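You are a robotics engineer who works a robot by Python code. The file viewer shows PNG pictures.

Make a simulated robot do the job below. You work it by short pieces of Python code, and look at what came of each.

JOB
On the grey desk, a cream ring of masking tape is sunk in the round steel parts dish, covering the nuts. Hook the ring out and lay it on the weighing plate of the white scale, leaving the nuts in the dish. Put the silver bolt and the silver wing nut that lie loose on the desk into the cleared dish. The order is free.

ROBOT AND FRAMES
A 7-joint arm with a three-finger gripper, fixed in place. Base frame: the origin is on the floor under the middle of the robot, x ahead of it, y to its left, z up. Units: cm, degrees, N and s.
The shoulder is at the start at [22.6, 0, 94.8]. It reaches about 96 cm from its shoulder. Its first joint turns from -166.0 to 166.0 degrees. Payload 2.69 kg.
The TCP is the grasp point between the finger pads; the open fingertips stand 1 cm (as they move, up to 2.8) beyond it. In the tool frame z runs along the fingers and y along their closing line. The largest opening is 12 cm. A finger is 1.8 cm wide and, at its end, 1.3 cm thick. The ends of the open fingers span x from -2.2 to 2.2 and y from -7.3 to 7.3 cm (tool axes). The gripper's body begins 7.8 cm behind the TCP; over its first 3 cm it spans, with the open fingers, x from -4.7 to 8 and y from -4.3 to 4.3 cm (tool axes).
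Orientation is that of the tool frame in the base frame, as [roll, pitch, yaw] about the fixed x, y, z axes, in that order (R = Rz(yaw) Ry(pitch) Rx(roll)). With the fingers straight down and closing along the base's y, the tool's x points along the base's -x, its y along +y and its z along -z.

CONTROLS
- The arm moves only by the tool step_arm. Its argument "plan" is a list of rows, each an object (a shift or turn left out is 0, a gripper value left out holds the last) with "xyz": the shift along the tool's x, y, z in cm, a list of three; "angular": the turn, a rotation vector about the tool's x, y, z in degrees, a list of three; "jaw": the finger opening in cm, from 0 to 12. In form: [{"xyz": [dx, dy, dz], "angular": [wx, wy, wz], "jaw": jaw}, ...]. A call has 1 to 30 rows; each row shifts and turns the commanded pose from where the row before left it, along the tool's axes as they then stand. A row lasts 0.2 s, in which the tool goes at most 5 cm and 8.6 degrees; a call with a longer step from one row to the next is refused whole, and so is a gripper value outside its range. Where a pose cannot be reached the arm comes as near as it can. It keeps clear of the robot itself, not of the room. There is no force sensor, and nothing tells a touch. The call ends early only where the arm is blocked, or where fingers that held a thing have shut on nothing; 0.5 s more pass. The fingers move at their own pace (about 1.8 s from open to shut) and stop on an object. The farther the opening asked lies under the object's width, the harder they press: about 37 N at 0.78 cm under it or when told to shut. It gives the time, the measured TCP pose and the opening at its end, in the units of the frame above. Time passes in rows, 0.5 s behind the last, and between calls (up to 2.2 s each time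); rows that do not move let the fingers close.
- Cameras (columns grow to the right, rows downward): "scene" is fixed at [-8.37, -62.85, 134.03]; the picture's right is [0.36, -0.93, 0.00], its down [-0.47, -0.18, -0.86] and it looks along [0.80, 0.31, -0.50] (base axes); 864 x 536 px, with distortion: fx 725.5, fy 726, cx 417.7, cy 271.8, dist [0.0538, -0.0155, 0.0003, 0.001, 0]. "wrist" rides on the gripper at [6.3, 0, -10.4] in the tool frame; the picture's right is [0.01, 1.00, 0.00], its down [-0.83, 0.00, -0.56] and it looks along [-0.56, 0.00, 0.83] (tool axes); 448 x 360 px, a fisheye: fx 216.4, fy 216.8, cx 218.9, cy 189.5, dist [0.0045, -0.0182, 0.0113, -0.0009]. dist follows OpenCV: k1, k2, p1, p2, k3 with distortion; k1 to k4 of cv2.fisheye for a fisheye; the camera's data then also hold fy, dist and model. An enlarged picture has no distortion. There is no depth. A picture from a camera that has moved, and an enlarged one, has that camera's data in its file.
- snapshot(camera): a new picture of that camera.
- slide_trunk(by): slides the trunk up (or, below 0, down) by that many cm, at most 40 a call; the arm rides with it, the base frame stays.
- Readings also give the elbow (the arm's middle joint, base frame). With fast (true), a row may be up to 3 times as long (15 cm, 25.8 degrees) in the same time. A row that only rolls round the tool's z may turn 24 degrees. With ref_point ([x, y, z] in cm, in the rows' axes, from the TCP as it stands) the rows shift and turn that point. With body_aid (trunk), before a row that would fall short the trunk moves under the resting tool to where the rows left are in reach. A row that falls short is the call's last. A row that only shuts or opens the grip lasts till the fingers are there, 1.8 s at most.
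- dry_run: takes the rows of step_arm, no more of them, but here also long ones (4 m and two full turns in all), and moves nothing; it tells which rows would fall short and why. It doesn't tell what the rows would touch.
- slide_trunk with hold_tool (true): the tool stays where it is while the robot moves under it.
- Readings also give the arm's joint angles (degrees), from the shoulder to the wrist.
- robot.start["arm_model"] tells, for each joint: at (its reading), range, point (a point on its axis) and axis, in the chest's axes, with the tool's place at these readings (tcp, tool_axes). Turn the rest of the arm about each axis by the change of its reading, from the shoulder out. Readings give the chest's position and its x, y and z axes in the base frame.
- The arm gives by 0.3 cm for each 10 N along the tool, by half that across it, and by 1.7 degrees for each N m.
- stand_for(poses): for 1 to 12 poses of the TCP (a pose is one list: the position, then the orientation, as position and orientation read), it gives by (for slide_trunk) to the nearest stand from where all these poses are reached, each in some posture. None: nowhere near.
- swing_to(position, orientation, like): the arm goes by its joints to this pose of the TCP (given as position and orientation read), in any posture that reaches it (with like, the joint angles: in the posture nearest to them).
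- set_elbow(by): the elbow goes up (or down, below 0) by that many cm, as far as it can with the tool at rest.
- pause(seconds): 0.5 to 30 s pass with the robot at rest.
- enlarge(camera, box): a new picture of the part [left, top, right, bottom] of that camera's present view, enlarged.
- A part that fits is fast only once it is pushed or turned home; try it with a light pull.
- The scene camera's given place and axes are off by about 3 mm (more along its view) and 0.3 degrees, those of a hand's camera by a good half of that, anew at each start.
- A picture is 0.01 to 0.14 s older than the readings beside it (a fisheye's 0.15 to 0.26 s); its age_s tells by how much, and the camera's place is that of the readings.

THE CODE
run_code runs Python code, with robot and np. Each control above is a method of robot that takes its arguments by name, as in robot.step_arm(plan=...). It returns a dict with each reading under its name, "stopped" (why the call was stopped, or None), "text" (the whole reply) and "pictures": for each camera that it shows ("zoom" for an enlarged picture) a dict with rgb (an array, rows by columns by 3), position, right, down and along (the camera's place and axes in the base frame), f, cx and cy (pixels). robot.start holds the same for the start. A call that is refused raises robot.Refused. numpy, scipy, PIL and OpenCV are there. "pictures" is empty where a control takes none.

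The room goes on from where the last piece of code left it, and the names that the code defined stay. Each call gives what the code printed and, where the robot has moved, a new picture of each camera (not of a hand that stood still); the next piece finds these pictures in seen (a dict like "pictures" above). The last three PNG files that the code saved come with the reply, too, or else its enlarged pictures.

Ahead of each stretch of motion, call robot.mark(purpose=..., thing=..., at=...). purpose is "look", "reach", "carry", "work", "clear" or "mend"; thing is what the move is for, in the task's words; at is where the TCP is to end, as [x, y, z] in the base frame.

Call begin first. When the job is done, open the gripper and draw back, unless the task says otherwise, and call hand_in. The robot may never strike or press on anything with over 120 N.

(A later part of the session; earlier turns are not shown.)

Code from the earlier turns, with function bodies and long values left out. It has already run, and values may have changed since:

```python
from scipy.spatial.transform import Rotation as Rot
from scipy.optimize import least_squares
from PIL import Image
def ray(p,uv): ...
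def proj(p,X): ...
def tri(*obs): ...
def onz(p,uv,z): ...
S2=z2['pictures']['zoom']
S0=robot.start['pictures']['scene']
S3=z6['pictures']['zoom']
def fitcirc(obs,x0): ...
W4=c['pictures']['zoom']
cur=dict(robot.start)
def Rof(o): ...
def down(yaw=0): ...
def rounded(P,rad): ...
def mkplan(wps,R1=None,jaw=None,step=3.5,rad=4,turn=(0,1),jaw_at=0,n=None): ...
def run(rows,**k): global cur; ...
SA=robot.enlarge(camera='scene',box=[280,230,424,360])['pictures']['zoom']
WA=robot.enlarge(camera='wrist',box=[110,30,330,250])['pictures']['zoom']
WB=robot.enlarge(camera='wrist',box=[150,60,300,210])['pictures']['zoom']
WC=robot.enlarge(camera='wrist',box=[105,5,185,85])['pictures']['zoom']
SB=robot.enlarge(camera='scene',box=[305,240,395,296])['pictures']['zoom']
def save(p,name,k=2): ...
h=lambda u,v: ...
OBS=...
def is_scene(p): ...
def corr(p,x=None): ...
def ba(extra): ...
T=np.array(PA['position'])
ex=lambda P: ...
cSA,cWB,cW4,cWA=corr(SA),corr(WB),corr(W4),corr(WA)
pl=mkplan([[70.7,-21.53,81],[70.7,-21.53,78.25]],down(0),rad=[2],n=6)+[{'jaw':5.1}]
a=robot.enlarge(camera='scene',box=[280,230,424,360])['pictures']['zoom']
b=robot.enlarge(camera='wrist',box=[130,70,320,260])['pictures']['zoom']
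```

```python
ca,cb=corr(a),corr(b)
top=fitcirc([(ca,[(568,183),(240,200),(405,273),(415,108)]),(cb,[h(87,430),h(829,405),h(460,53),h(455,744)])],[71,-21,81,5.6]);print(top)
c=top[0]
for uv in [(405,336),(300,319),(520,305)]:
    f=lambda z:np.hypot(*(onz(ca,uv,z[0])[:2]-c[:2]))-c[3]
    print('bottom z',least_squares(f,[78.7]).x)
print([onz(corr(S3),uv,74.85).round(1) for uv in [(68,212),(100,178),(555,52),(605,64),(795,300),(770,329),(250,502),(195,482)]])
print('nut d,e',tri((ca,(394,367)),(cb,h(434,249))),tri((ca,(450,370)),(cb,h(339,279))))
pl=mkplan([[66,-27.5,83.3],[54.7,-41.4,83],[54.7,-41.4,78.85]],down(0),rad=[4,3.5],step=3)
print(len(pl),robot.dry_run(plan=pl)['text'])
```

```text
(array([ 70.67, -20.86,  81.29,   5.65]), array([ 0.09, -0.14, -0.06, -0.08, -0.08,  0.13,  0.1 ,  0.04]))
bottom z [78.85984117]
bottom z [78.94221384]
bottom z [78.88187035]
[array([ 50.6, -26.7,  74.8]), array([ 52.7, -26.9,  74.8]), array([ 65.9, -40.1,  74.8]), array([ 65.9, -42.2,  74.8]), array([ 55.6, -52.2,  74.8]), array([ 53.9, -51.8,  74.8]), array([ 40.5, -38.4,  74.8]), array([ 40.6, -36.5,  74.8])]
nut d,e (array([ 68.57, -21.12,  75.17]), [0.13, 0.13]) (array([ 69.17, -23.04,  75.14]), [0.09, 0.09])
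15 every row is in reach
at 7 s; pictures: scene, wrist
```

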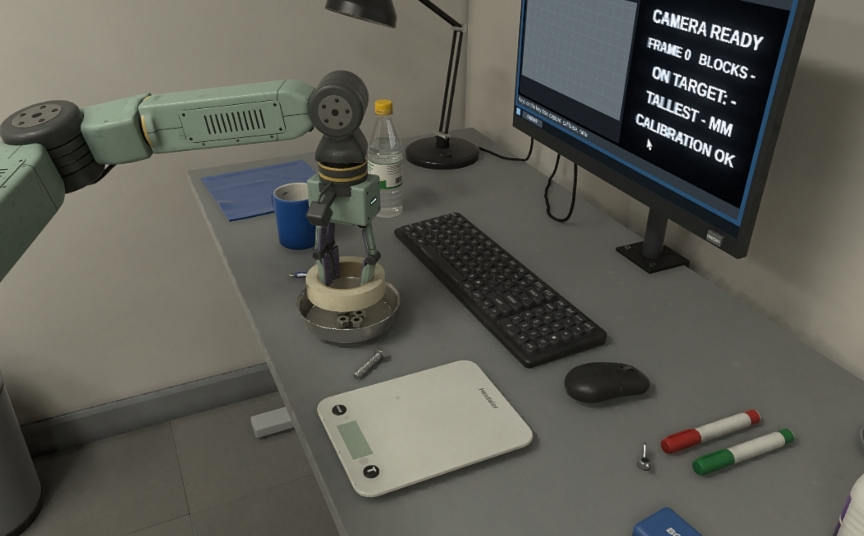

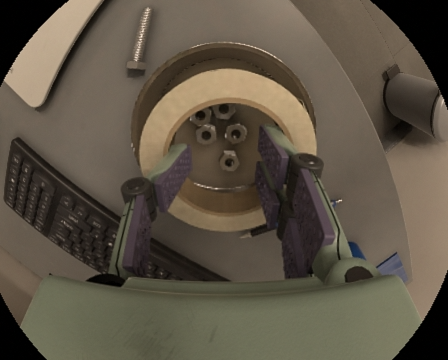

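```python
robot.mark(purpose='carry',thing='ring of masking tape',at=[54.7,-41.4,78.6])
pl=mkplan([[66,-27.5,83.2],[54.7,-41.4,82.6],[54.7,-41.4,78.6]],down(0),rad=[4,3.2],n=17)
r=run(pl)
a=robot.enlarge(camera='scene',box=[340,350,520,480])['pictures']['zoom']
b=robot.enlarge(camera='wrist',box=[130,70,320,260])['pictures']['zoom']
save(a,'a.png',1);save(b,'b.png')
```

```text
clock: 10.2
position: [54.72, -41.16, 78.66]
orientation: [180.0, -0.1, 179.9]
gripper_width: 5.04
joint angles: [2.8, 99.0, 87.2, 97.3, 80.6, 91.7, 79.5]
elbow: [58.17, -5.54, 100.6]
joints allow a turn about the tool's z of: [90.0, -260.0]
trunk travel left (down, up): [-52.5, 8.8]
chest position: [12.52, 0.01, 94.78]
chest axes: [[1.0, 0.0, 0.0002], [0.0, 1.0, -0.0001], [-0.0002, 0.0001, 1.0]]
at 10 s; pictures: scene, wrist, a.png, b.png
```

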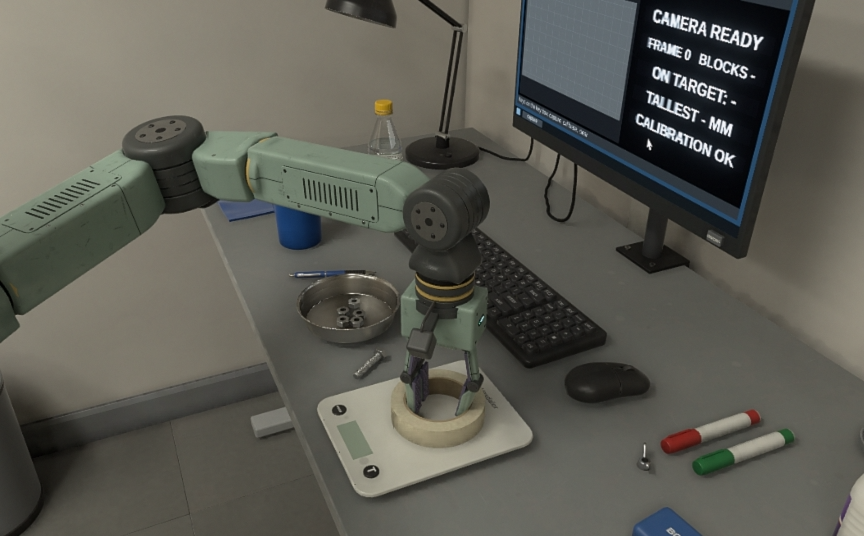

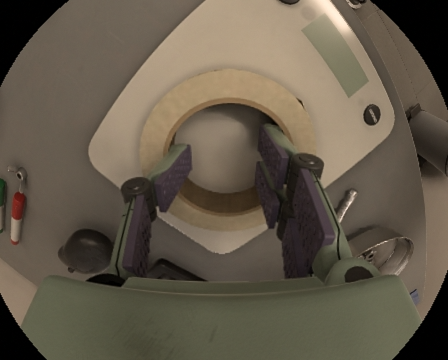

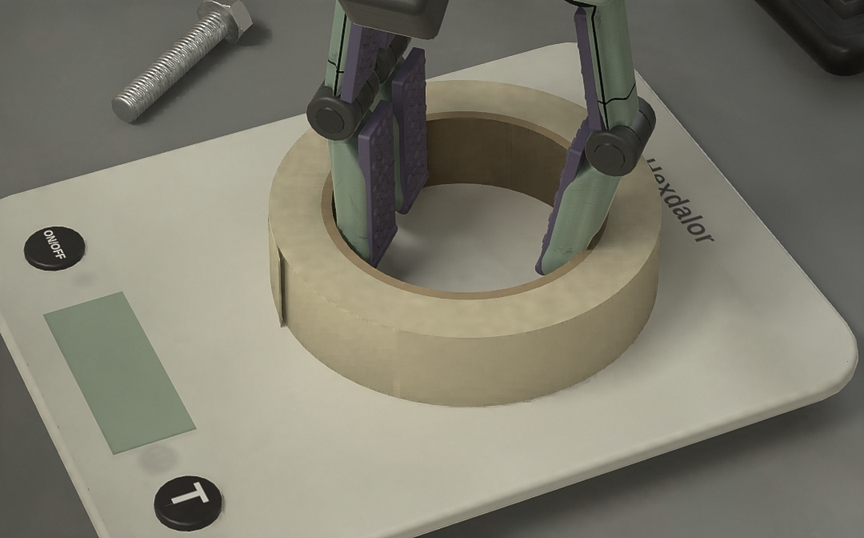

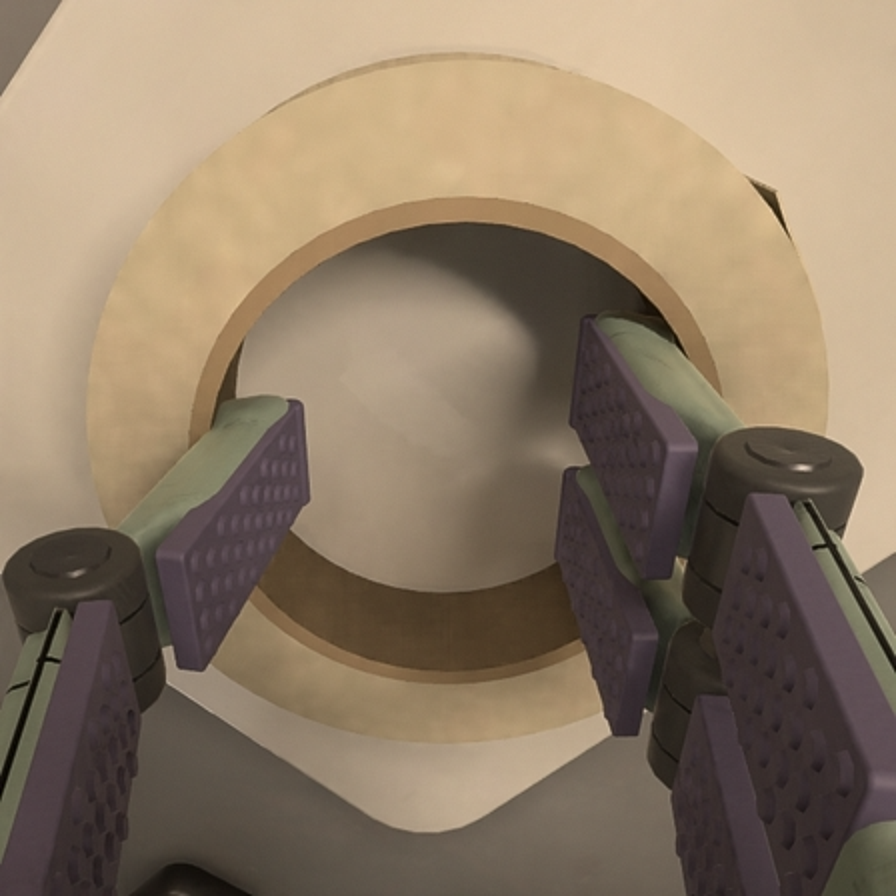

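```python
W5=robot.enlarge(camera='wrist',box=[0,155,50,205])['pictures']['zoom']
S5=robot.enlarge(camera='scene',box=[335,338,405,386])['pictures']['zoom']
W6=robot.enlarge(camera='wrist',box=[285,5,405,135])['pictures']['zoom']
save(W5,'a.png');save(S5,'b.png',1);save(W6,'c.png')
```

```text
at 10 s; pictures: a.png, b.png, c.png
```

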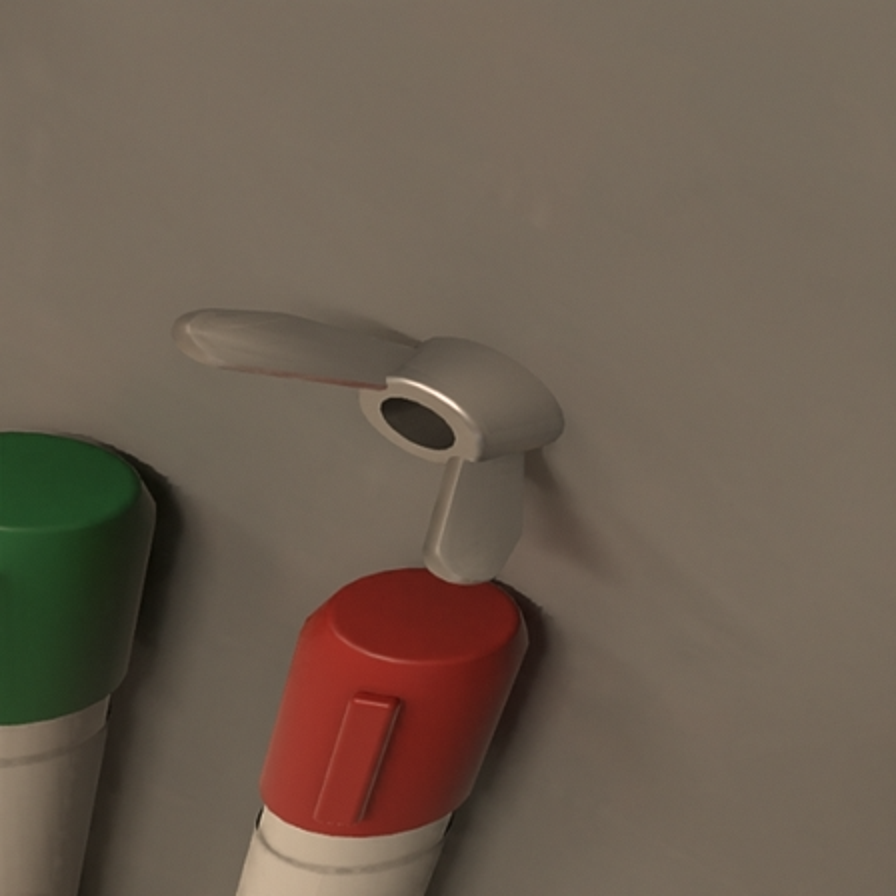

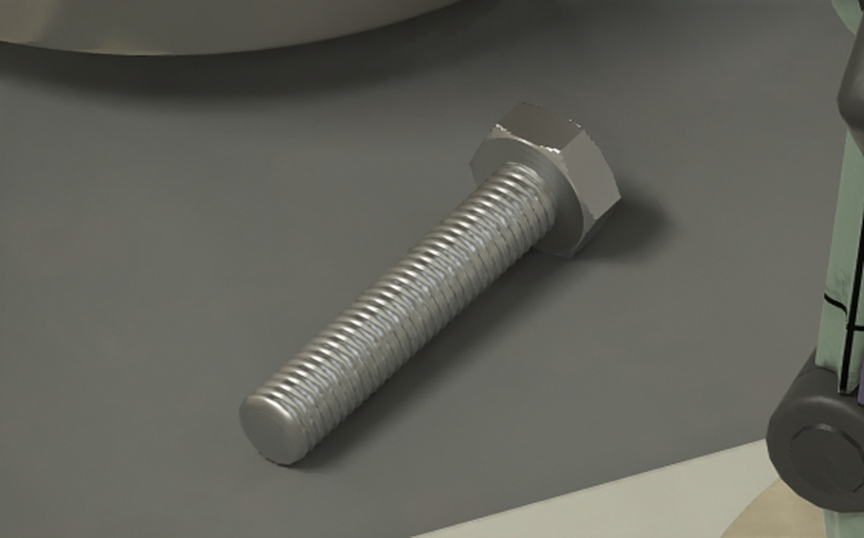

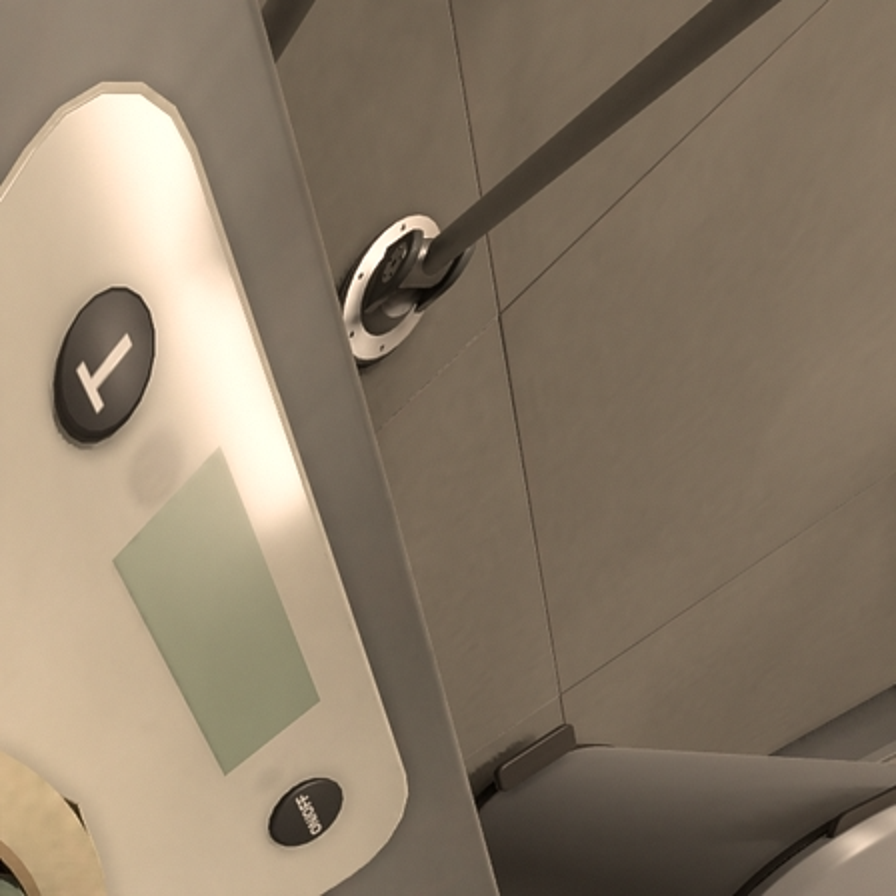

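```python
OBS['d1'].append((W6,h(320,700)));OBS['d2'].append((W6,h(225,775)));OBS['d3'].append((W6,h(113,560)));OBS['d4'].append((W6,h(220,446)))
OBS['wn'].append((W5,h(418,423)))
OBS['bhead']=[(S5,(570,137)),(WC,h(548,759))]
OBS['btip']=[(S5,(272,430)),(WC,h(546,272))]
OBS['red']=[(S2,(558,178)),(W5,h(423,617))]
OBS['clip']=[(S2,(588,94)),(W5,h(377,698))]
CAL=ba(ex)
print('wing far',tri((corr(S2),(392,160)),(corr(W5),h(440,560))))
print('wing near',tri((corr(S2),(411,322)),(corr(W5),h(190,335))))
print('bolt neck',tri((corr(S5),(524,196)),(corr(WC),h(534,731))))
print('wn base',[onz(corr(S2),uv,73.0).round(2) for uv in [(322,325),(443,345),(385,377)]],onz(corr(W5),h(565,420),73.0).round(2))
```

```text
cost 67.17685638751345 cal [ 0.16  0.02 -0.15 -0.22 -0.14  0.65 -0.21  0.18 -0.07  0.23  0.37  0.02]
a [ 73.56 -20.57  75.01] [0.09 0.05 0.17]
b [ 70.81 -20.07  75.01] [0.08 0.05 0.16]
c [ 70.91 -22.66  75.05] [0.08 0.05 0.16]
pen [ 85.79 -18.77  72.89] [0.23 0.08 0.24]
wn [ 57.1  -64.68  73.4 ] [0.09 0.1  0.17]
ftip [ 68.13 -20.05  80.63] [0.06 0.04 0.13]
ftop [ 68.05 -19.95  85.39] [0.06 0.04 0.15]
f2tip [ 70.79 -20.03  80.58] [0.08 0.05 0.16]
f1top [ 69.51 -23.36  85.26] [0.06 0.04 0.14]
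f1tip [ 69.46 -23.19  80.56] [0.06 0.04 0.15]
d1 [ 48.39 -30.19  74.86] [0.06 0.06 0.15]
d2 [ 50.07 -31.84  74.8 ] [0.07 0.06 0.15]
d3 [ 45.86 -36.06  74.78] [0.06 0.05 0.15]
d4 [ 44.19 -34.4   74.82] [0.06 0.05 0.14]
T [ 43.14 -37.05  75.06] [0.09 0.06 0.17]
on [ 50.92 -29.24  75.02] [0.12 0.07 0.18]
spot [ 55.78 -34.97  74.66] [0.13 0.07 0.18]
bhead [ 64.48 -28.71  74.1 ] [0.07 0.06 0.15]
btip [ 59.11 -27.63  73.48] [0.07 0.06 0.14]
red [ 60.02 -66.61  73.48] [0.1  0.11 0.17]
clip [ 60.77 -66.79  74.37] [0.1  0.11 0.17]
wing far (array([ 58.53, -64.37,  74.37]), [0.02, 0.02])
wing near (array([ 55.45, -64.94,  74.4 ]), [0.02, 0.02])
bolt neck (array([ 64.  , -28.74,  73.77]), [0.09, 0.09])
wn base [array([ 56.5 , -63.86,  73.  ]), array([ 56.69, -65.44,  73.  ]), array([ 55.81, -64.77,  73.  ])] [ 57.25 -63.34  73.  ]
at 10 s; pictures: none, as the robot has not moved
```

```python
def stopid(p): return tuple(np.round(np.array(p['position'])/1.0).astype(int))
def ba2(extra,show=True):
    names=list(OBS);X0=np.array([tri(*OBS[n])[0] for n in names])
    stops=[]
    def sid(p):
        for i,s in enumerate(stops):
            if np.linalg.norm(s-p['position'])<.5: return i
        stops.append(np.array(p['position']));return len(stops)-1
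    for n in names:
        for p,uv in OBS[n]:
            if not is_scene(p): sid(p)
    k=12+6*len(stops)
    def cam(p,x):
        c=x[:12].copy()
        if not is_scene(p):
            i=sid(p)
            if 18+6*i<=k: c[6:]+=x[12+6*i:18+6*i]
        return corr(p,c)
    def res(x):
        r=list(x[:k]/np.array([.3,.3,.5,.3,.3,.3,.17,.17,.25,.17,.17,.17]+[.04,.04,.04,.08,.08,.08]*((k-12)//6)));P=dict(zip(names,x[k:].reshape(-1,3)))
        for n in names:
            for p,uv in OBS[n]:
                o,d=ray(cam(p,x),uv);v=P[n]-o
                r+=list((v/np.linalg.norm(v)-d)/(0.0005 if is_scene(p) else 0.0015))
        return np.array(r+extra(P))
    s=least_squares(res,np.r_[np.zeros(k),X0.ravel()],loss='soft_l1');cov=np.sqrt(np.diag(np.linalg.inv(s.jac.T@s.jac)))
    print('cost',s.cost,'cal',s.x[:12].round(2),'\n',s.x[12:k].round(2).reshape(-1,6))
    for i,n in enumerate(names):
        X=s.x[k+3*i:k+3+3*i];e=[]
        for p,uv in OBS[n]:
            o,d=ray(cam(p,s.x),uv);e.append(round(float(np.linalg.norm(np.cross(X-o,d))),2))
        print(n,X.round(2),cov[k+3*i:k+3+3*i].round(2),e)
    return s.x[:12]
CAL=ba2(ex)
print({a:b for a,b in W5.items() if a!='rgb'})
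```

```text
cost 29.749116529336874 cal [ 0.    0.15 -0.2  -0.11 -0.03  0.48 -0.17  0.16 -0.1   0.06  0.12  0.07] 
 [[ 0.01 -0.01  0.03  0.03  0.08  0.07]
 [ 0.    0.    0.    0.    0.01  0.01]
 [-0.03  0.02 -0.03 -0.02 -0.05 -0.06]]
a [ 73.57 -20.62  75.1 ] [0.1  0.06 0.19] [0.02, 0.05, 0.0]
b [ 70.83 -20.12  75.07] [0.09 0.06 0.18] [0.03, 0.04, 0.01]
c [ 70.93 -22.71  75.12] [0.08 0.06 0.18] [0.03, 0.07, 0.02]
pen [ 85.73 -18.88  73.06] [0.26 0.1  0.28] [0.01, 0.11, 0.02]
wn [ 57.03 -64.72  73.61] [0.14 0.15 0.23] [0.01, 0.13, 0.02]
ftip [ 68.14 -20.06  80.67] [0.07 0.04 0.15] [0.01, 0.0]
ftop [ 68.03 -19.95  85.45] [0.08 0.05 0.18] [0.1, 0.01]
f2tip [ 70.8  -20.06  80.63] [0.09 0.05 0.18] [0.06, 0.01]
f1top [ 69.51 -23.36  85.3 ] [0.07 0.04 0.16] [0.02, 0.0]
f1tip [ 69.47 -23.21  80.61] [0.07 0.04 0.17] [0.03, 0.0]
d1 [ 48.44 -30.23  74.85] [0.1  0.08 0.18] [0.02, 0.12, 0.01]
d2 [ 50.12 -31.88  74.8 ] [0.1  0.08 0.19] [0.02, 0.03, 0.01]
d3 [ 45.89 -36.1   74.8 ] [0.1  0.08 0.19] [0.01, 0.08, 0.01]
d4 [ 44.22 -34.44  74.83] [0.1  0.08 0.18] [0.01, 0.04, 0.01]
T [ 43.18 -37.09  75.06] [0.11 0.08 0.2 ] [0.01, 0.02]
on [ 50.97 -29.28  75.02] [0.13 0.08 0.2 ] [0.01, 0.02]
spot [ 55.8  -35.03  74.72] [0.13 0.08 0.21] [0.0, 0.01]
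bhead [ 64.42 -28.56  74.29] [0.09 0.08 0.18] [0.57, 0.03]
btip [ 59.13 -27.64  73.51] [0.09 0.07 0.17] [0.02, 0.01]
red [ 59.96 -66.66  73.7 ] [0.16 0.16 0.23] [0.01, 0.01]
clip [ 60.7  -66.84  74.61] [0.17 0.16 0.23] [0.04, 0.05]
{'position': array([ 48.52, -41.23,  88.94]), 'right': array([-0.0023,  1.    ,  0.0034]), 'down': array([8.329e-01, 1.000e-04, 5.533e-01]), 'along': array([ 0.5533,  0.0042, -0.8329]), 'f': 697.7, 'cx': 1140.8, 'cy': 273.8, 'age_s': 0.199}
at 10 s; pictures: none, as the robot has not moved
```

```python
OBS['bhead']=[(S5,(509,113)),(WC,h(548,759))]
OBS['bhead2']=[(S5,(572,139)),(WC,h(476,742))]
CAL=ba2(ex)
print('wing far',tri((corr(S2),(392,160)),(corr(W5),h(440,560))))
print('wing near',tri((corr(S2),(411,322)),(corr(W5),h(190,335))))
print('bolt neck',tri((corr(S5),(524,196)),(corr(WC),h(534,731))))
print('wn base',fitcirc([(corr(S2),[(322,325),(443,345),(385,377),(345,362)]),(corr(W5),[h(565,420),h(530,372),h(470,340)])],[57,-64.7,72.8,.9]))
```

```text
cost 15.9945407200883 cal [ 0.01  0.17 -0.24 -0.09 -0.02  0.47 -0.17  0.17 -0.09  0.06  0.11  0.11] 
 [[ 0.01 -0.01  0.03  0.03  0.09  0.05]
 [ 0.01 -0.    0.    0.01  0.01  0.04]
 [-0.04  0.02 -0.03 -0.03 -0.06 -0.08]]
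a [ 73.57 -20.63  75.11] [0.1  0.06 0.19] [0.03, 0.04, 0.0]
b [ 70.83 -20.12  75.08] [0.08 0.06 0.18] [0.02, 0.03, 0.01]
c [ 70.93 -22.71  75.13] [0.08 0.06 0.18] [0.02, 0.06, 0.01]
pen [ 85.7  -18.9   73.09] [0.26 0.1  0.27] [0.01, 0.11, 0.03]
wn [ 57.04 -64.75  73.6 ] [0.15 0.15 0.23] [0.01, 0.11, 0.02]
ftip [ 68.14 -20.06  80.67] [0.07 0.04 0.14] [0.01, 0.0]
ftop [ 68.03 -19.95  85.46] [0.08 0.05 0.17] [0.11, 0.01]
f2tip [ 70.8  -20.06  80.64] [0.09 0.05 0.18] [0.05, 0.01]
f1top [ 69.51 -23.36  85.3 ] [0.07 0.04 0.16] [0.01, 0.0]
f1tip [ 69.47 -23.2   80.62] [0.07 0.04 0.17] [0.01, 0.0]
d1 [ 48.47 -30.23  74.83] [0.1  0.08 0.18] [0.02, 0.12, 0.01]
d2 [ 50.14 -31.88  74.78] [0.1  0.08 0.18] [0.02, 0.02, 0.0]
d3 [ 45.91 -36.11  74.78] [0.1  0.08 0.18] [0.01, 0.08, 0.01]
d4 [ 44.24 -34.44  74.81] [0.1  0.08 0.18] [0.01, 0.04, 0.01]
T [ 43.19 -37.1   75.03] [0.11 0.09 0.2 ] [0.01, 0.01]
on [ 50.99 -29.28  75.  ] [0.13 0.08 0.2 ] [0.01, 0.02]
spot [ 55.82 -35.03  74.71] [0.13 0.08 0.2 ] [0.0, 0.01]
bhead [ 64.4  -28.39  74.67] [0.08 0.06 0.17] [0.01, 0.0]
btip [ 59.14 -27.63  73.5 ] [0.09 0.07 0.17] [0.0, 0.0]
red [ 59.97 -66.68  73.7 ] [0.17 0.16 0.23] [0.01, 0.01]
clip [ 60.71 -66.87  74.61] [0.17 0.16 0.23] [0.05, 0.05]
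bhead2 [ 64.19 -29.36  74.7 ] [0.08 0.07 0.17] [0.03, 0.01]
wing far (array([ 58.51, -64.44,  74.49]), [0.07, 0.07])
wing near (array([ 55.42, -65.01,  74.51]), [0.08, 0.08])
bolt neck (array([ 64.03, -28.78,  73.81]), [0.05, 0.05])
wn base (array([ 57.12, -64.74,  72.63,   0.81]), array([-0.01,  0.01, -0.05, -0.04, -0.01,  0.03,  0.07]))
at 10 s; pictures: none, as the robot has not moved
```

```python
robot.mark(purpose='clear',thing='ring of masking tape',at=[54.7,-41.2,81.5])
r=run([{'jaw':2.6}]+mkplan([[54.72,-41.16,81.5]],n=3))
robot.mark(purpose='reach',thing='silver bolt',at=[61.38,-28.16,75.9])
r=run(mkplan([[56,-38.5,82.6],[61.38,-28.16,82.6],[61.38,-28.16,78.8]],down(-13.2),rad=[2,3],turn=(0,.8),step=3.2))
PB=dict(cur)
S7=robot.enlarge(camera='scene',box=[315,315,430,390])['pictures']['zoom']
W7=robot.enlarge(camera='wrist',box=[160,70,290,200])['pictures']['zoom']
save(S7,'a.png',1);save(W7,'b.png')
```

```text
clock: 11.9
position: [54.76, -41.23, 81.15]
orientation: [179.8, 0.0, 179.9]
gripper_width: 2.55
joint angles: [3.1, 101.0, 85.3, 96.3, 78.7, 93.6, 79.8]
elbow: [57.45, -5.66, 102.3]
joints allow a turn about the tool's z of: [90.0, -260.0]
trunk travel left (down, up): [-52.5, 8.8]
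chest position: [12.53, -0.0, 94.77]
chest axes: [[1.0, 0.0, 0.0], [0.0, 1.0, 0.0], [0.0, 0.0, 1.0]]
clock: 14.1
position: [61.44, -27.94, 78.87]
orientation: [-179.8, 0.4, 167.0]
gripper_width: 2.55
joint angles: [-18.3, 96.4, 83.4, 107.3, 82.2, 94.1, 103.3]
elbow: [57.92, 8.0, 99.24]
joints allow a turn about the tool's z of: [70.0, -280.0]
trunk travel left (down, up): [-52.5, 8.8]
chest position: [12.53, -0.0, 94.77]
chest axes: [[1.0, 0.0001, 0.0], [-0.0001, 1.0, 0.0001], [0.0, -0.0001, 1.0]]
at 14 s; pictures: scene, wrist, a.png, b.png
```

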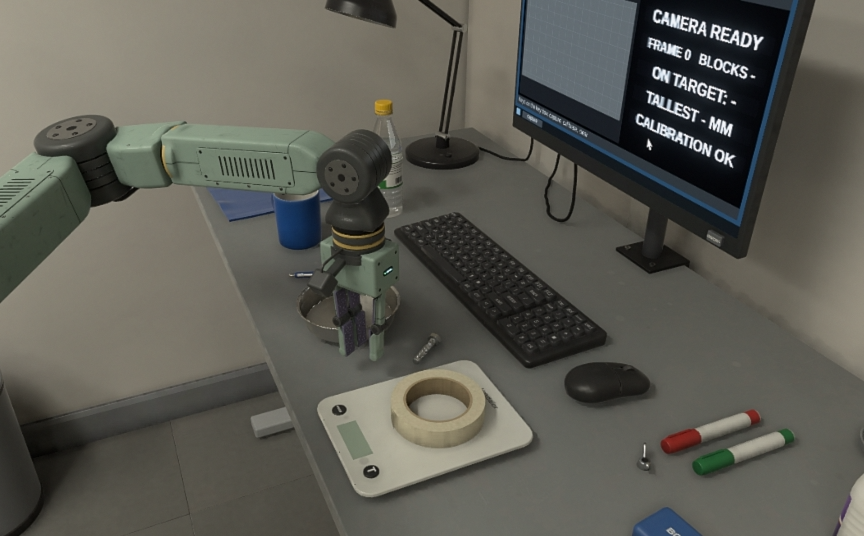

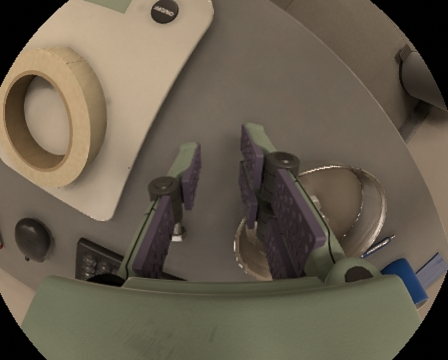

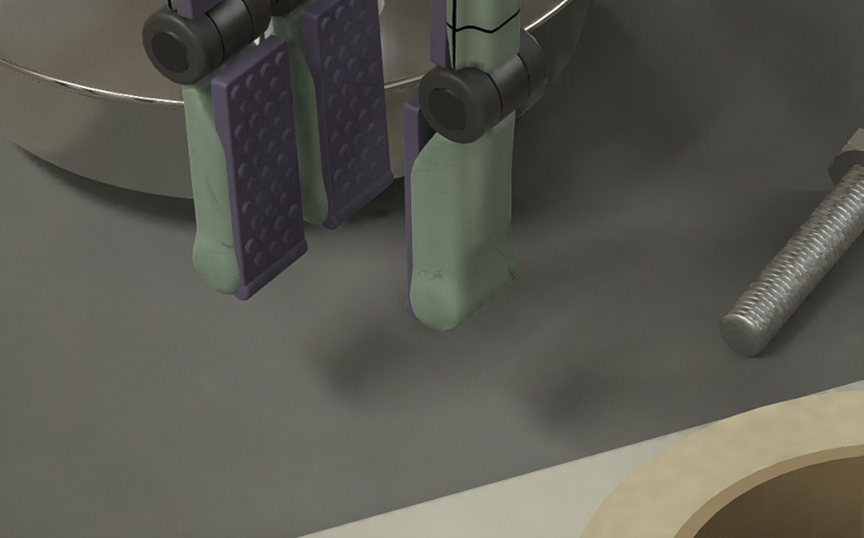

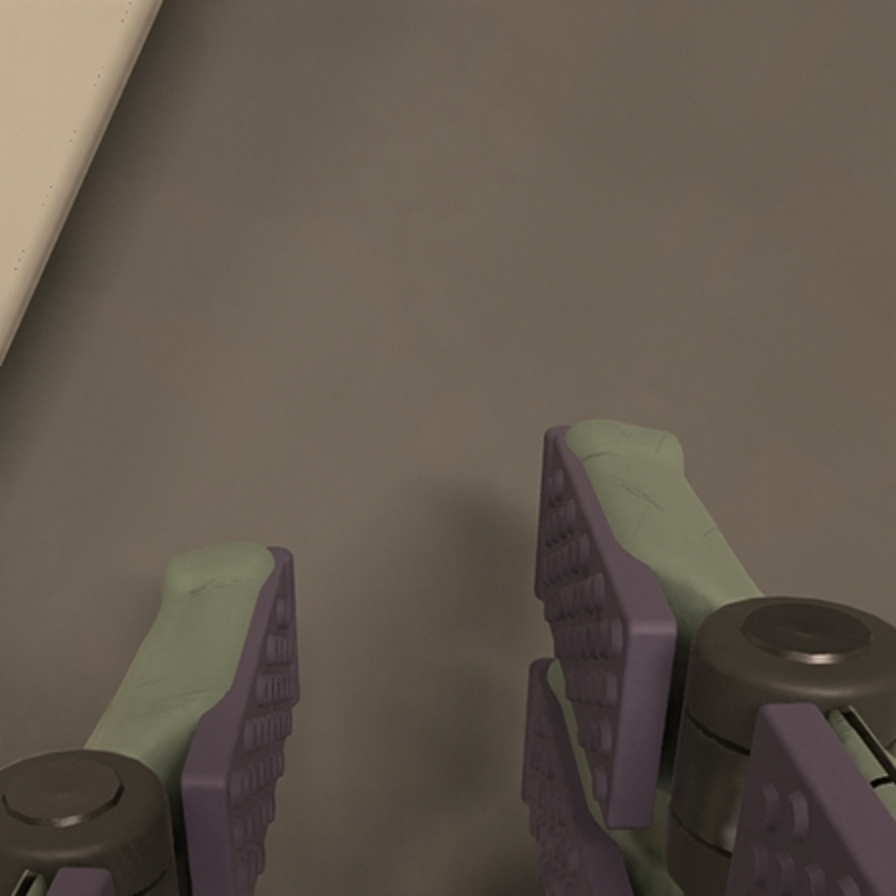

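```python
S8=robot.enlarge(camera='scene',box=[392,322,467,372])['pictures']['zoom']
W8=robot.enlarge(camera='wrist',box=[150,200,210,260])['pictures']['zoom']
Sn=robot.snapshot(camera='scene')['pictures']['scene']
save(S8,'a.png',1);save(W8,'b.png')
d=np.abs(Sn['rgb'].astype(int)-S0['rgb']).max(2);Image.fromarray(np.clip(d*4,0,255).astype('uint8')).save('c.png')
```

```text
at 14 s; pictures: a.png, b.png, c.png
```

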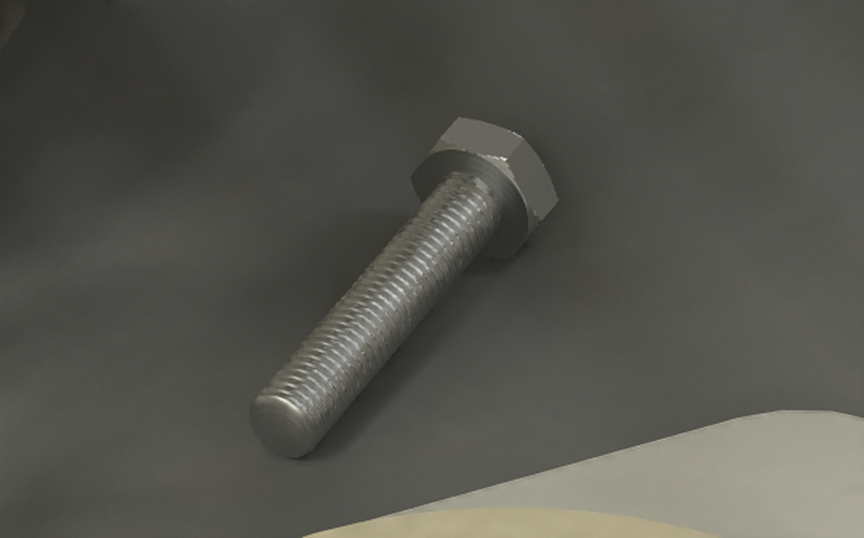

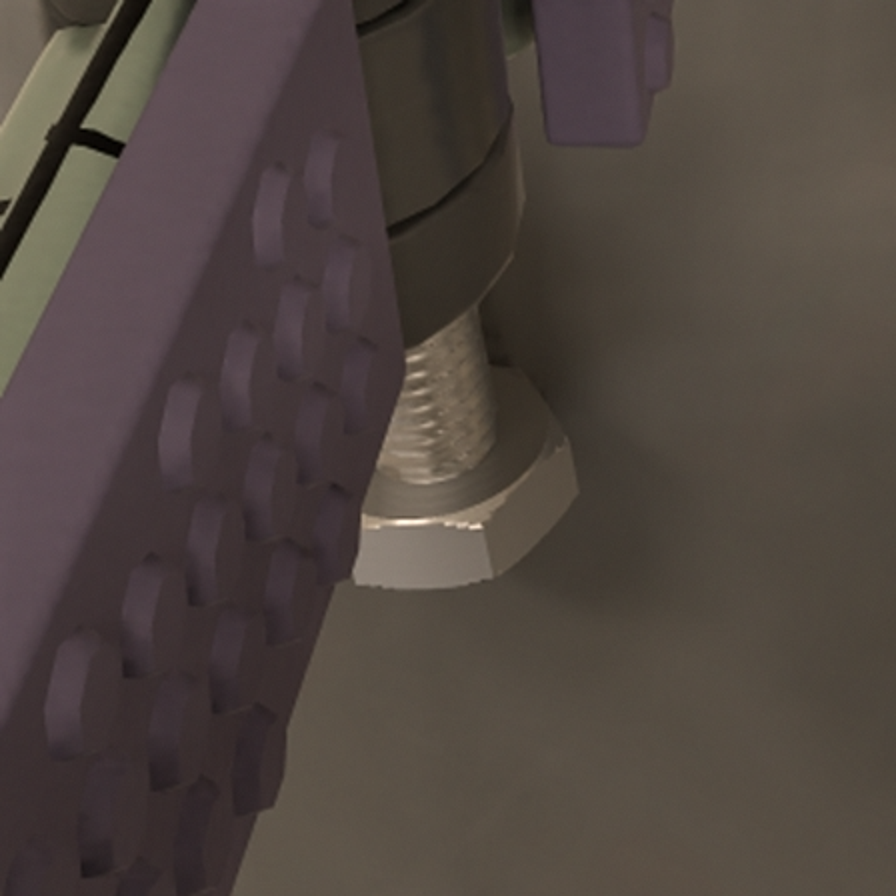

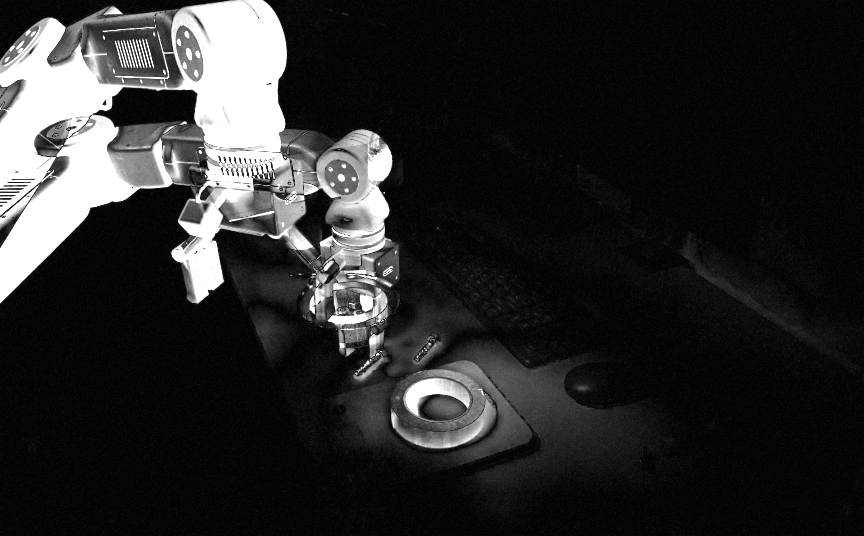

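```python
c8=corr(S8)
print('head edge',tri((c8,(448,131)),(corr(W8),h(490,551))),tri((c8,(515,152)),(corr(W8),h(356,555))))
tip=onz(c8,(281,428),73.5);neck=onz(c8,(468,207),73.81);print(tip,neck)
print('old',onz(corr(S5),(272,430),73.5),onz(corr(S5),(524,196),73.81))
hm=(onz(c8,(448,131),74.68)+onz(c8,(515,152),74.68))/2;print(hm)
dv=hm-tip;print(np.degrees(np.arctan2(dv[1],dv[0])));dv=neck-tip;print(np.degrees(np.arctan2(dv[1],dv[0])))
print('ftip',tri((corr(S7),(247,297)),(corr(W7),h(547,431))))
print('ftip pred',np.array(cur['position'])+Rof(cur['orientation']).apply([2.17,1.37,2.78]))
S9=robot.enlarge(camera='scene',box=[392,322,467,372])['pictures']['zoom']
print(np.abs(S9['rgb'].astype(int)-S8['rgb']).max())
```

```text
head edge (array([ 70.39, -34.07,  74.35]), [0.08, 0.08]) (array([ 70.26, -35.05,  74.33]), [0.09, 0.09])
[ 64.83169632 -33.90066232  73.5       ] [ 69.71877254 -34.63589442  73.81      ]
old [ 59.13803672 -27.62705505  73.5       ] [ 63.98356331 -28.75061795  73.81      ]
[ 70.01538511 -34.71163007  74.68      ]
-8.891625211894647
-8.555652812162672
ftip (array([ 59.6 , -26.21,  76.07]), [0.03, 0.03])
ftip pred [ 59.65060952 -26.13081786  76.07015327]
5
at 14 s; pictures: 046_zoom.png
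```

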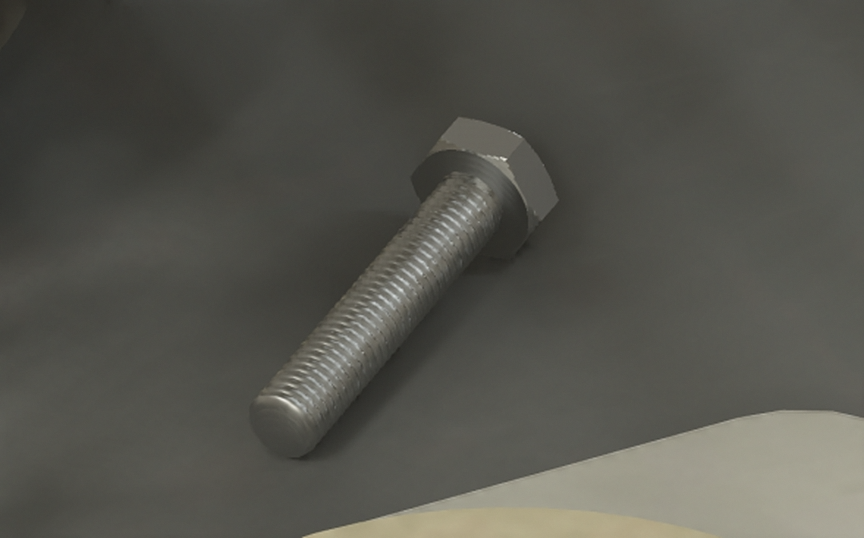

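```python
robot.mark(purpose='reach',thing='silver bolt',at=[67.15,-34.24,75.9])
r=run(mkplan([[62.8,-30.6,78.9],[67.15,-34.24,78.8],[67.15,-34.24,77.9]],down(-8.7),rad=[2,1],step=2.6))
S7=robot.enlarge(camera='scene',box=[375,305,480,375])['pictures']['zoom']
W7=robot.enlarge(camera='wrist',box=[160,70,290,200])['pictures']['zoom']
save(S7,'a.png',1);save(W7,'b.png')
```

```text
clock: 15.9
position: [67.11, -34.44, 77.93]
orientation: [179.7, -0.4, 171.3]
gripper_width: 2.55
joint angles: [-6.3, 96.1, 86.6, 87.4, 83.7, 94.1, 107.2]
elbow: [58.63, 0.29, 98.79]
joints allow a turn about the tool's z of: [60.0, -290.0]
trunk travel left (down, up): [-52.5, 8.8]
chest position: [12.53, -0.01, 94.77]
chest axes: [[1.0, 0.0, 0.0], [0.0, 1.0, 0.0001], [0.0, -0.0001, 1.0]]
at 16 s; pictures: scene, wrist, a.png, b.png
```

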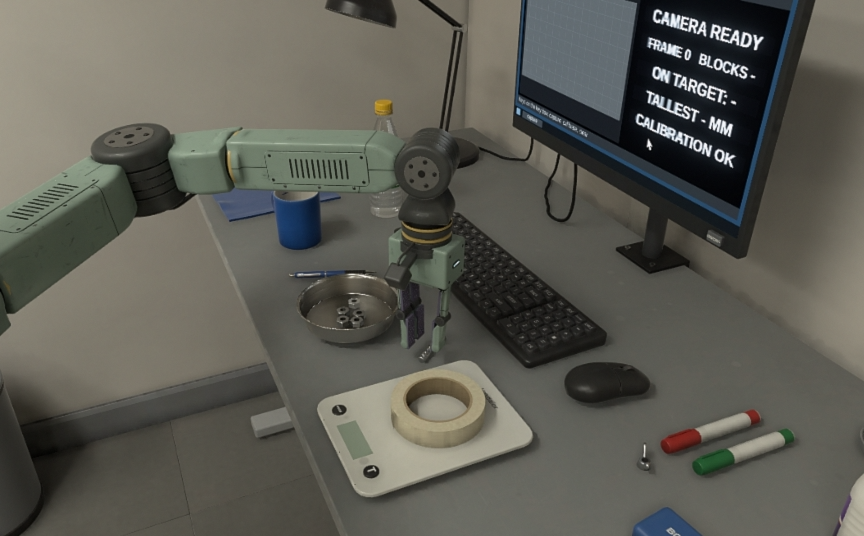

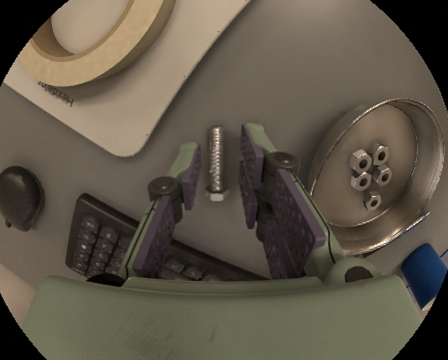

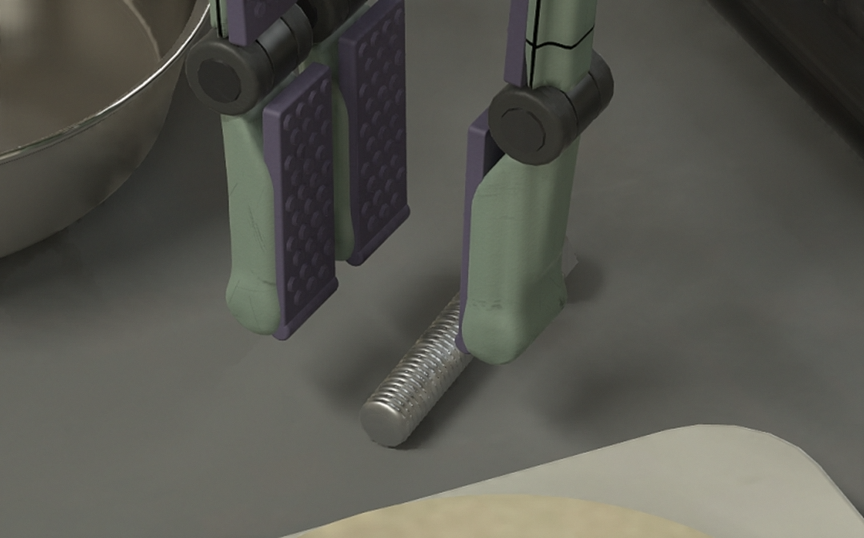

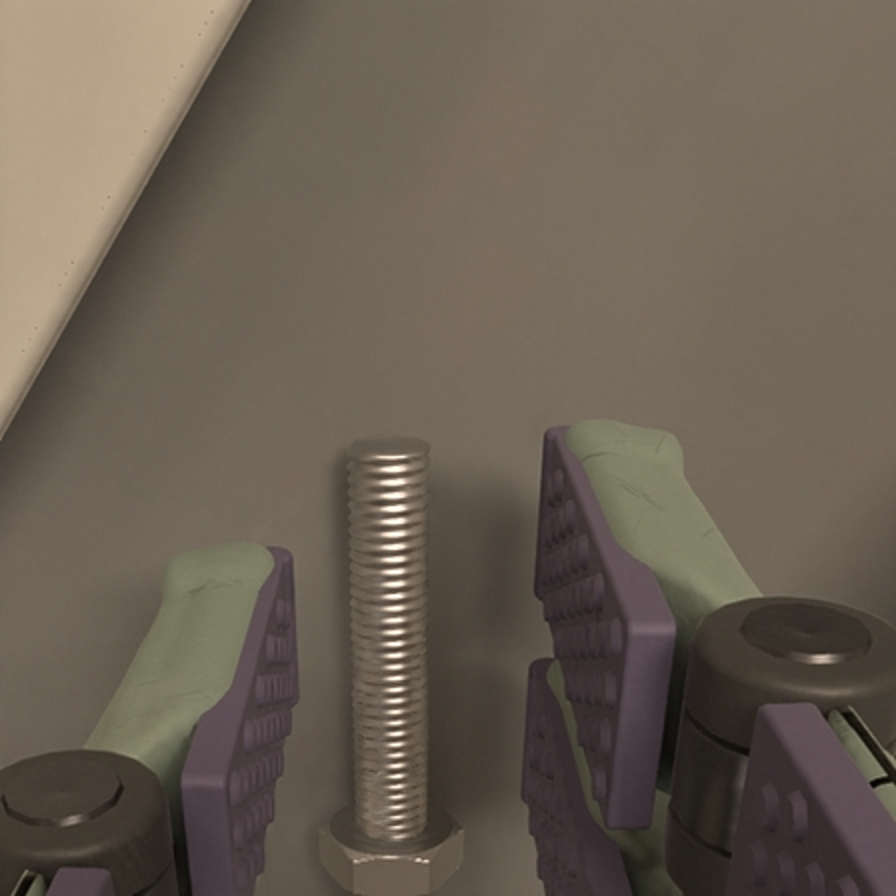

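```python
cS,cW=corr(S7),corr(W7)
t=tri((cS,(383,425)),(cW,h(389,441)));print('tip',t)
print('head',tri((c8,(448,131)),(cW,h(431,876))),tri((c8,(515,152)),(cW,h(353,878))))
print('neck',tri((c8,(468,207)),(cW,h(392,825))))
print('ftip',tri((cS,(287,337)),(cW,h(547,431))),np.array(cur['position'])+Rof(cur['orientation']).apply([2.17,1.37,2.78]))
print('dia',np.linalg.norm(onz(cW,h(347,452),t[0][2])-onz(cW,h(431,452),t[0][2])),'head corners',np.linalg.norm(onz(cW,h(320,845),73.7)-onz(cW,h(465,843),73.7)))
```

```text
tip (array([ 65.6 , -34.45,  73.35]), [0.02, 0.02])
head (array([ 70.53, -34.43,  74.73]), [0.43, 0.43]) (array([ 70.32, -35.43,  74.82]), [0.44, 0.44])
neck (array([ 70.23, -34.87,  73.84]), [0.47, 0.47])
ftip (array([ 65.25, -32.75,  75.08]), [0.01, 0.01]) [ 65.15531194 -32.74023742  75.17242828]
dia 0.9933965310727397 head corners 2.0127069530832724
at 16 s; pictures: none, as the robot has not moved
```

```python
S7b=robot.enlarge(camera='scene',box=[375,305,480,375])['pictures']['zoom']
z=robot.enlarge(camera='wrist',box=[165,110,275,220]);W9=z['pictures']['zoom'];print(z['text'])
print(np.abs(S7b['rgb'].astype(int)-S7['rgb']).max())
save(S7b,'a.png',1);save(W9,'b.png')
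```

```text
3.80 times; it has an f, cx and cy of its own
5
at 16 s; pictures: a.png, b.png
```

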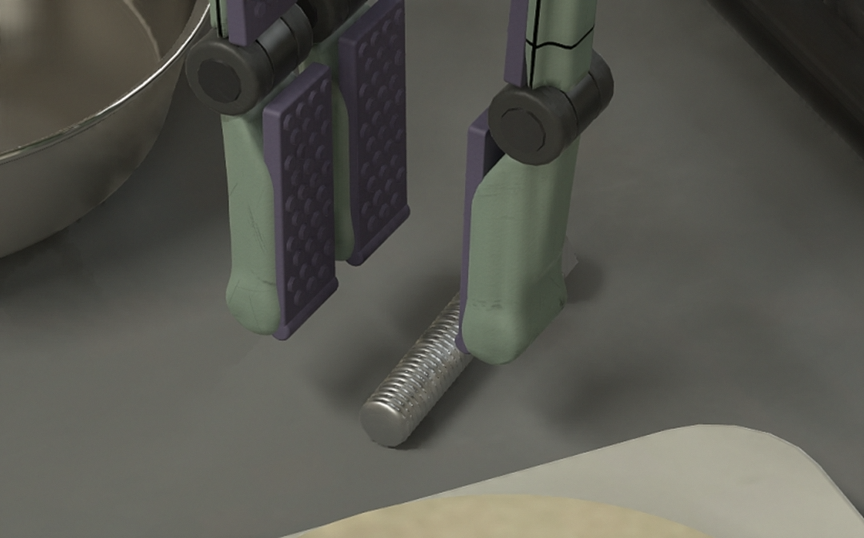

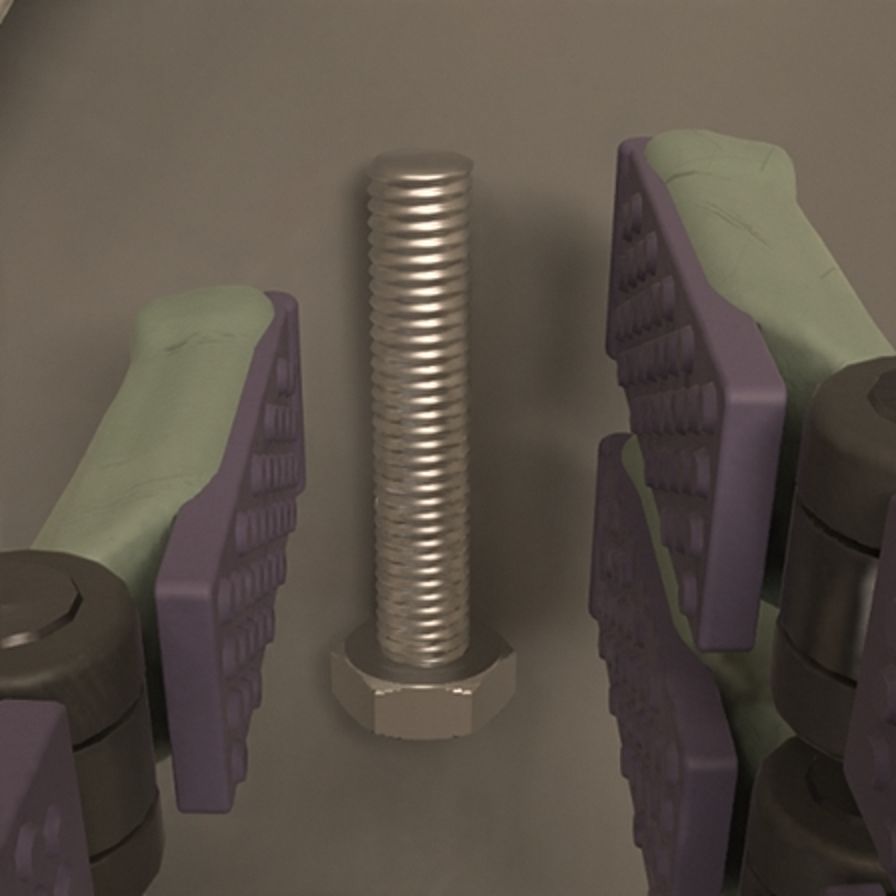

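```python
def half(R1):
    e=Rof(cur['orientation'])*down(cur['orientation'][2]-180).inv()
    return Rot.from_rotvec(e.as_rotvec()*.5)*R1
WD=robot.enlarge(camera='wrist',box=[300,90,448,260])['pictures']['zoom']
SD=robot.enlarge(camera='scene',box=[290,265,410,350])['pictures']['zoom']
robot.mark(purpose='reach',thing='silver bolt',at=[67.82,-34.8,75.8])
r=run(mkplan([[67.82,-34.78,77.0],[67.82,-34.78,75.8]],half(down(-8.7)),rad=[.8],n=4)+[{},{'jaw':0.3}])
a=robot.enlarge(camera='scene',box=[375,305,480,375])['pictures']['zoom']
WH=robot.enlarge(camera='wrist',box=[165,110,275,220])['pictures']['zoom'];PH=dict(cur)
Image.fromarray(np.vstack([a['rgb'],SD['rgb']])).save('a.png');save(WH,'b.png');save(WD,'c.png')
```

```text
clock: 18.0
position: [67.85, -34.71, 75.74]
orientation: [179.8, 0.3, 171.3]
gripper_width: 0.94
joint angles: [-6.0, 94.6, 88.2, 86.8, 85.6, 92.1, 107.7]
elbow: [58.79, 0.18, 98.08]
joints allow a turn about the tool's z of: [60.0, -280.0]
trunk travel left (down, up): [-52.5, 8.8]
chest position: [12.53, -0.0, 94.77]
chest axes: [[1.0, 0.0, 0.0], [0.0, 1.0, 0.0], [0.0, 0.0, 1.0]]
at 18 s; pictures: scene, wrist, a.png, b.png, c.png
```

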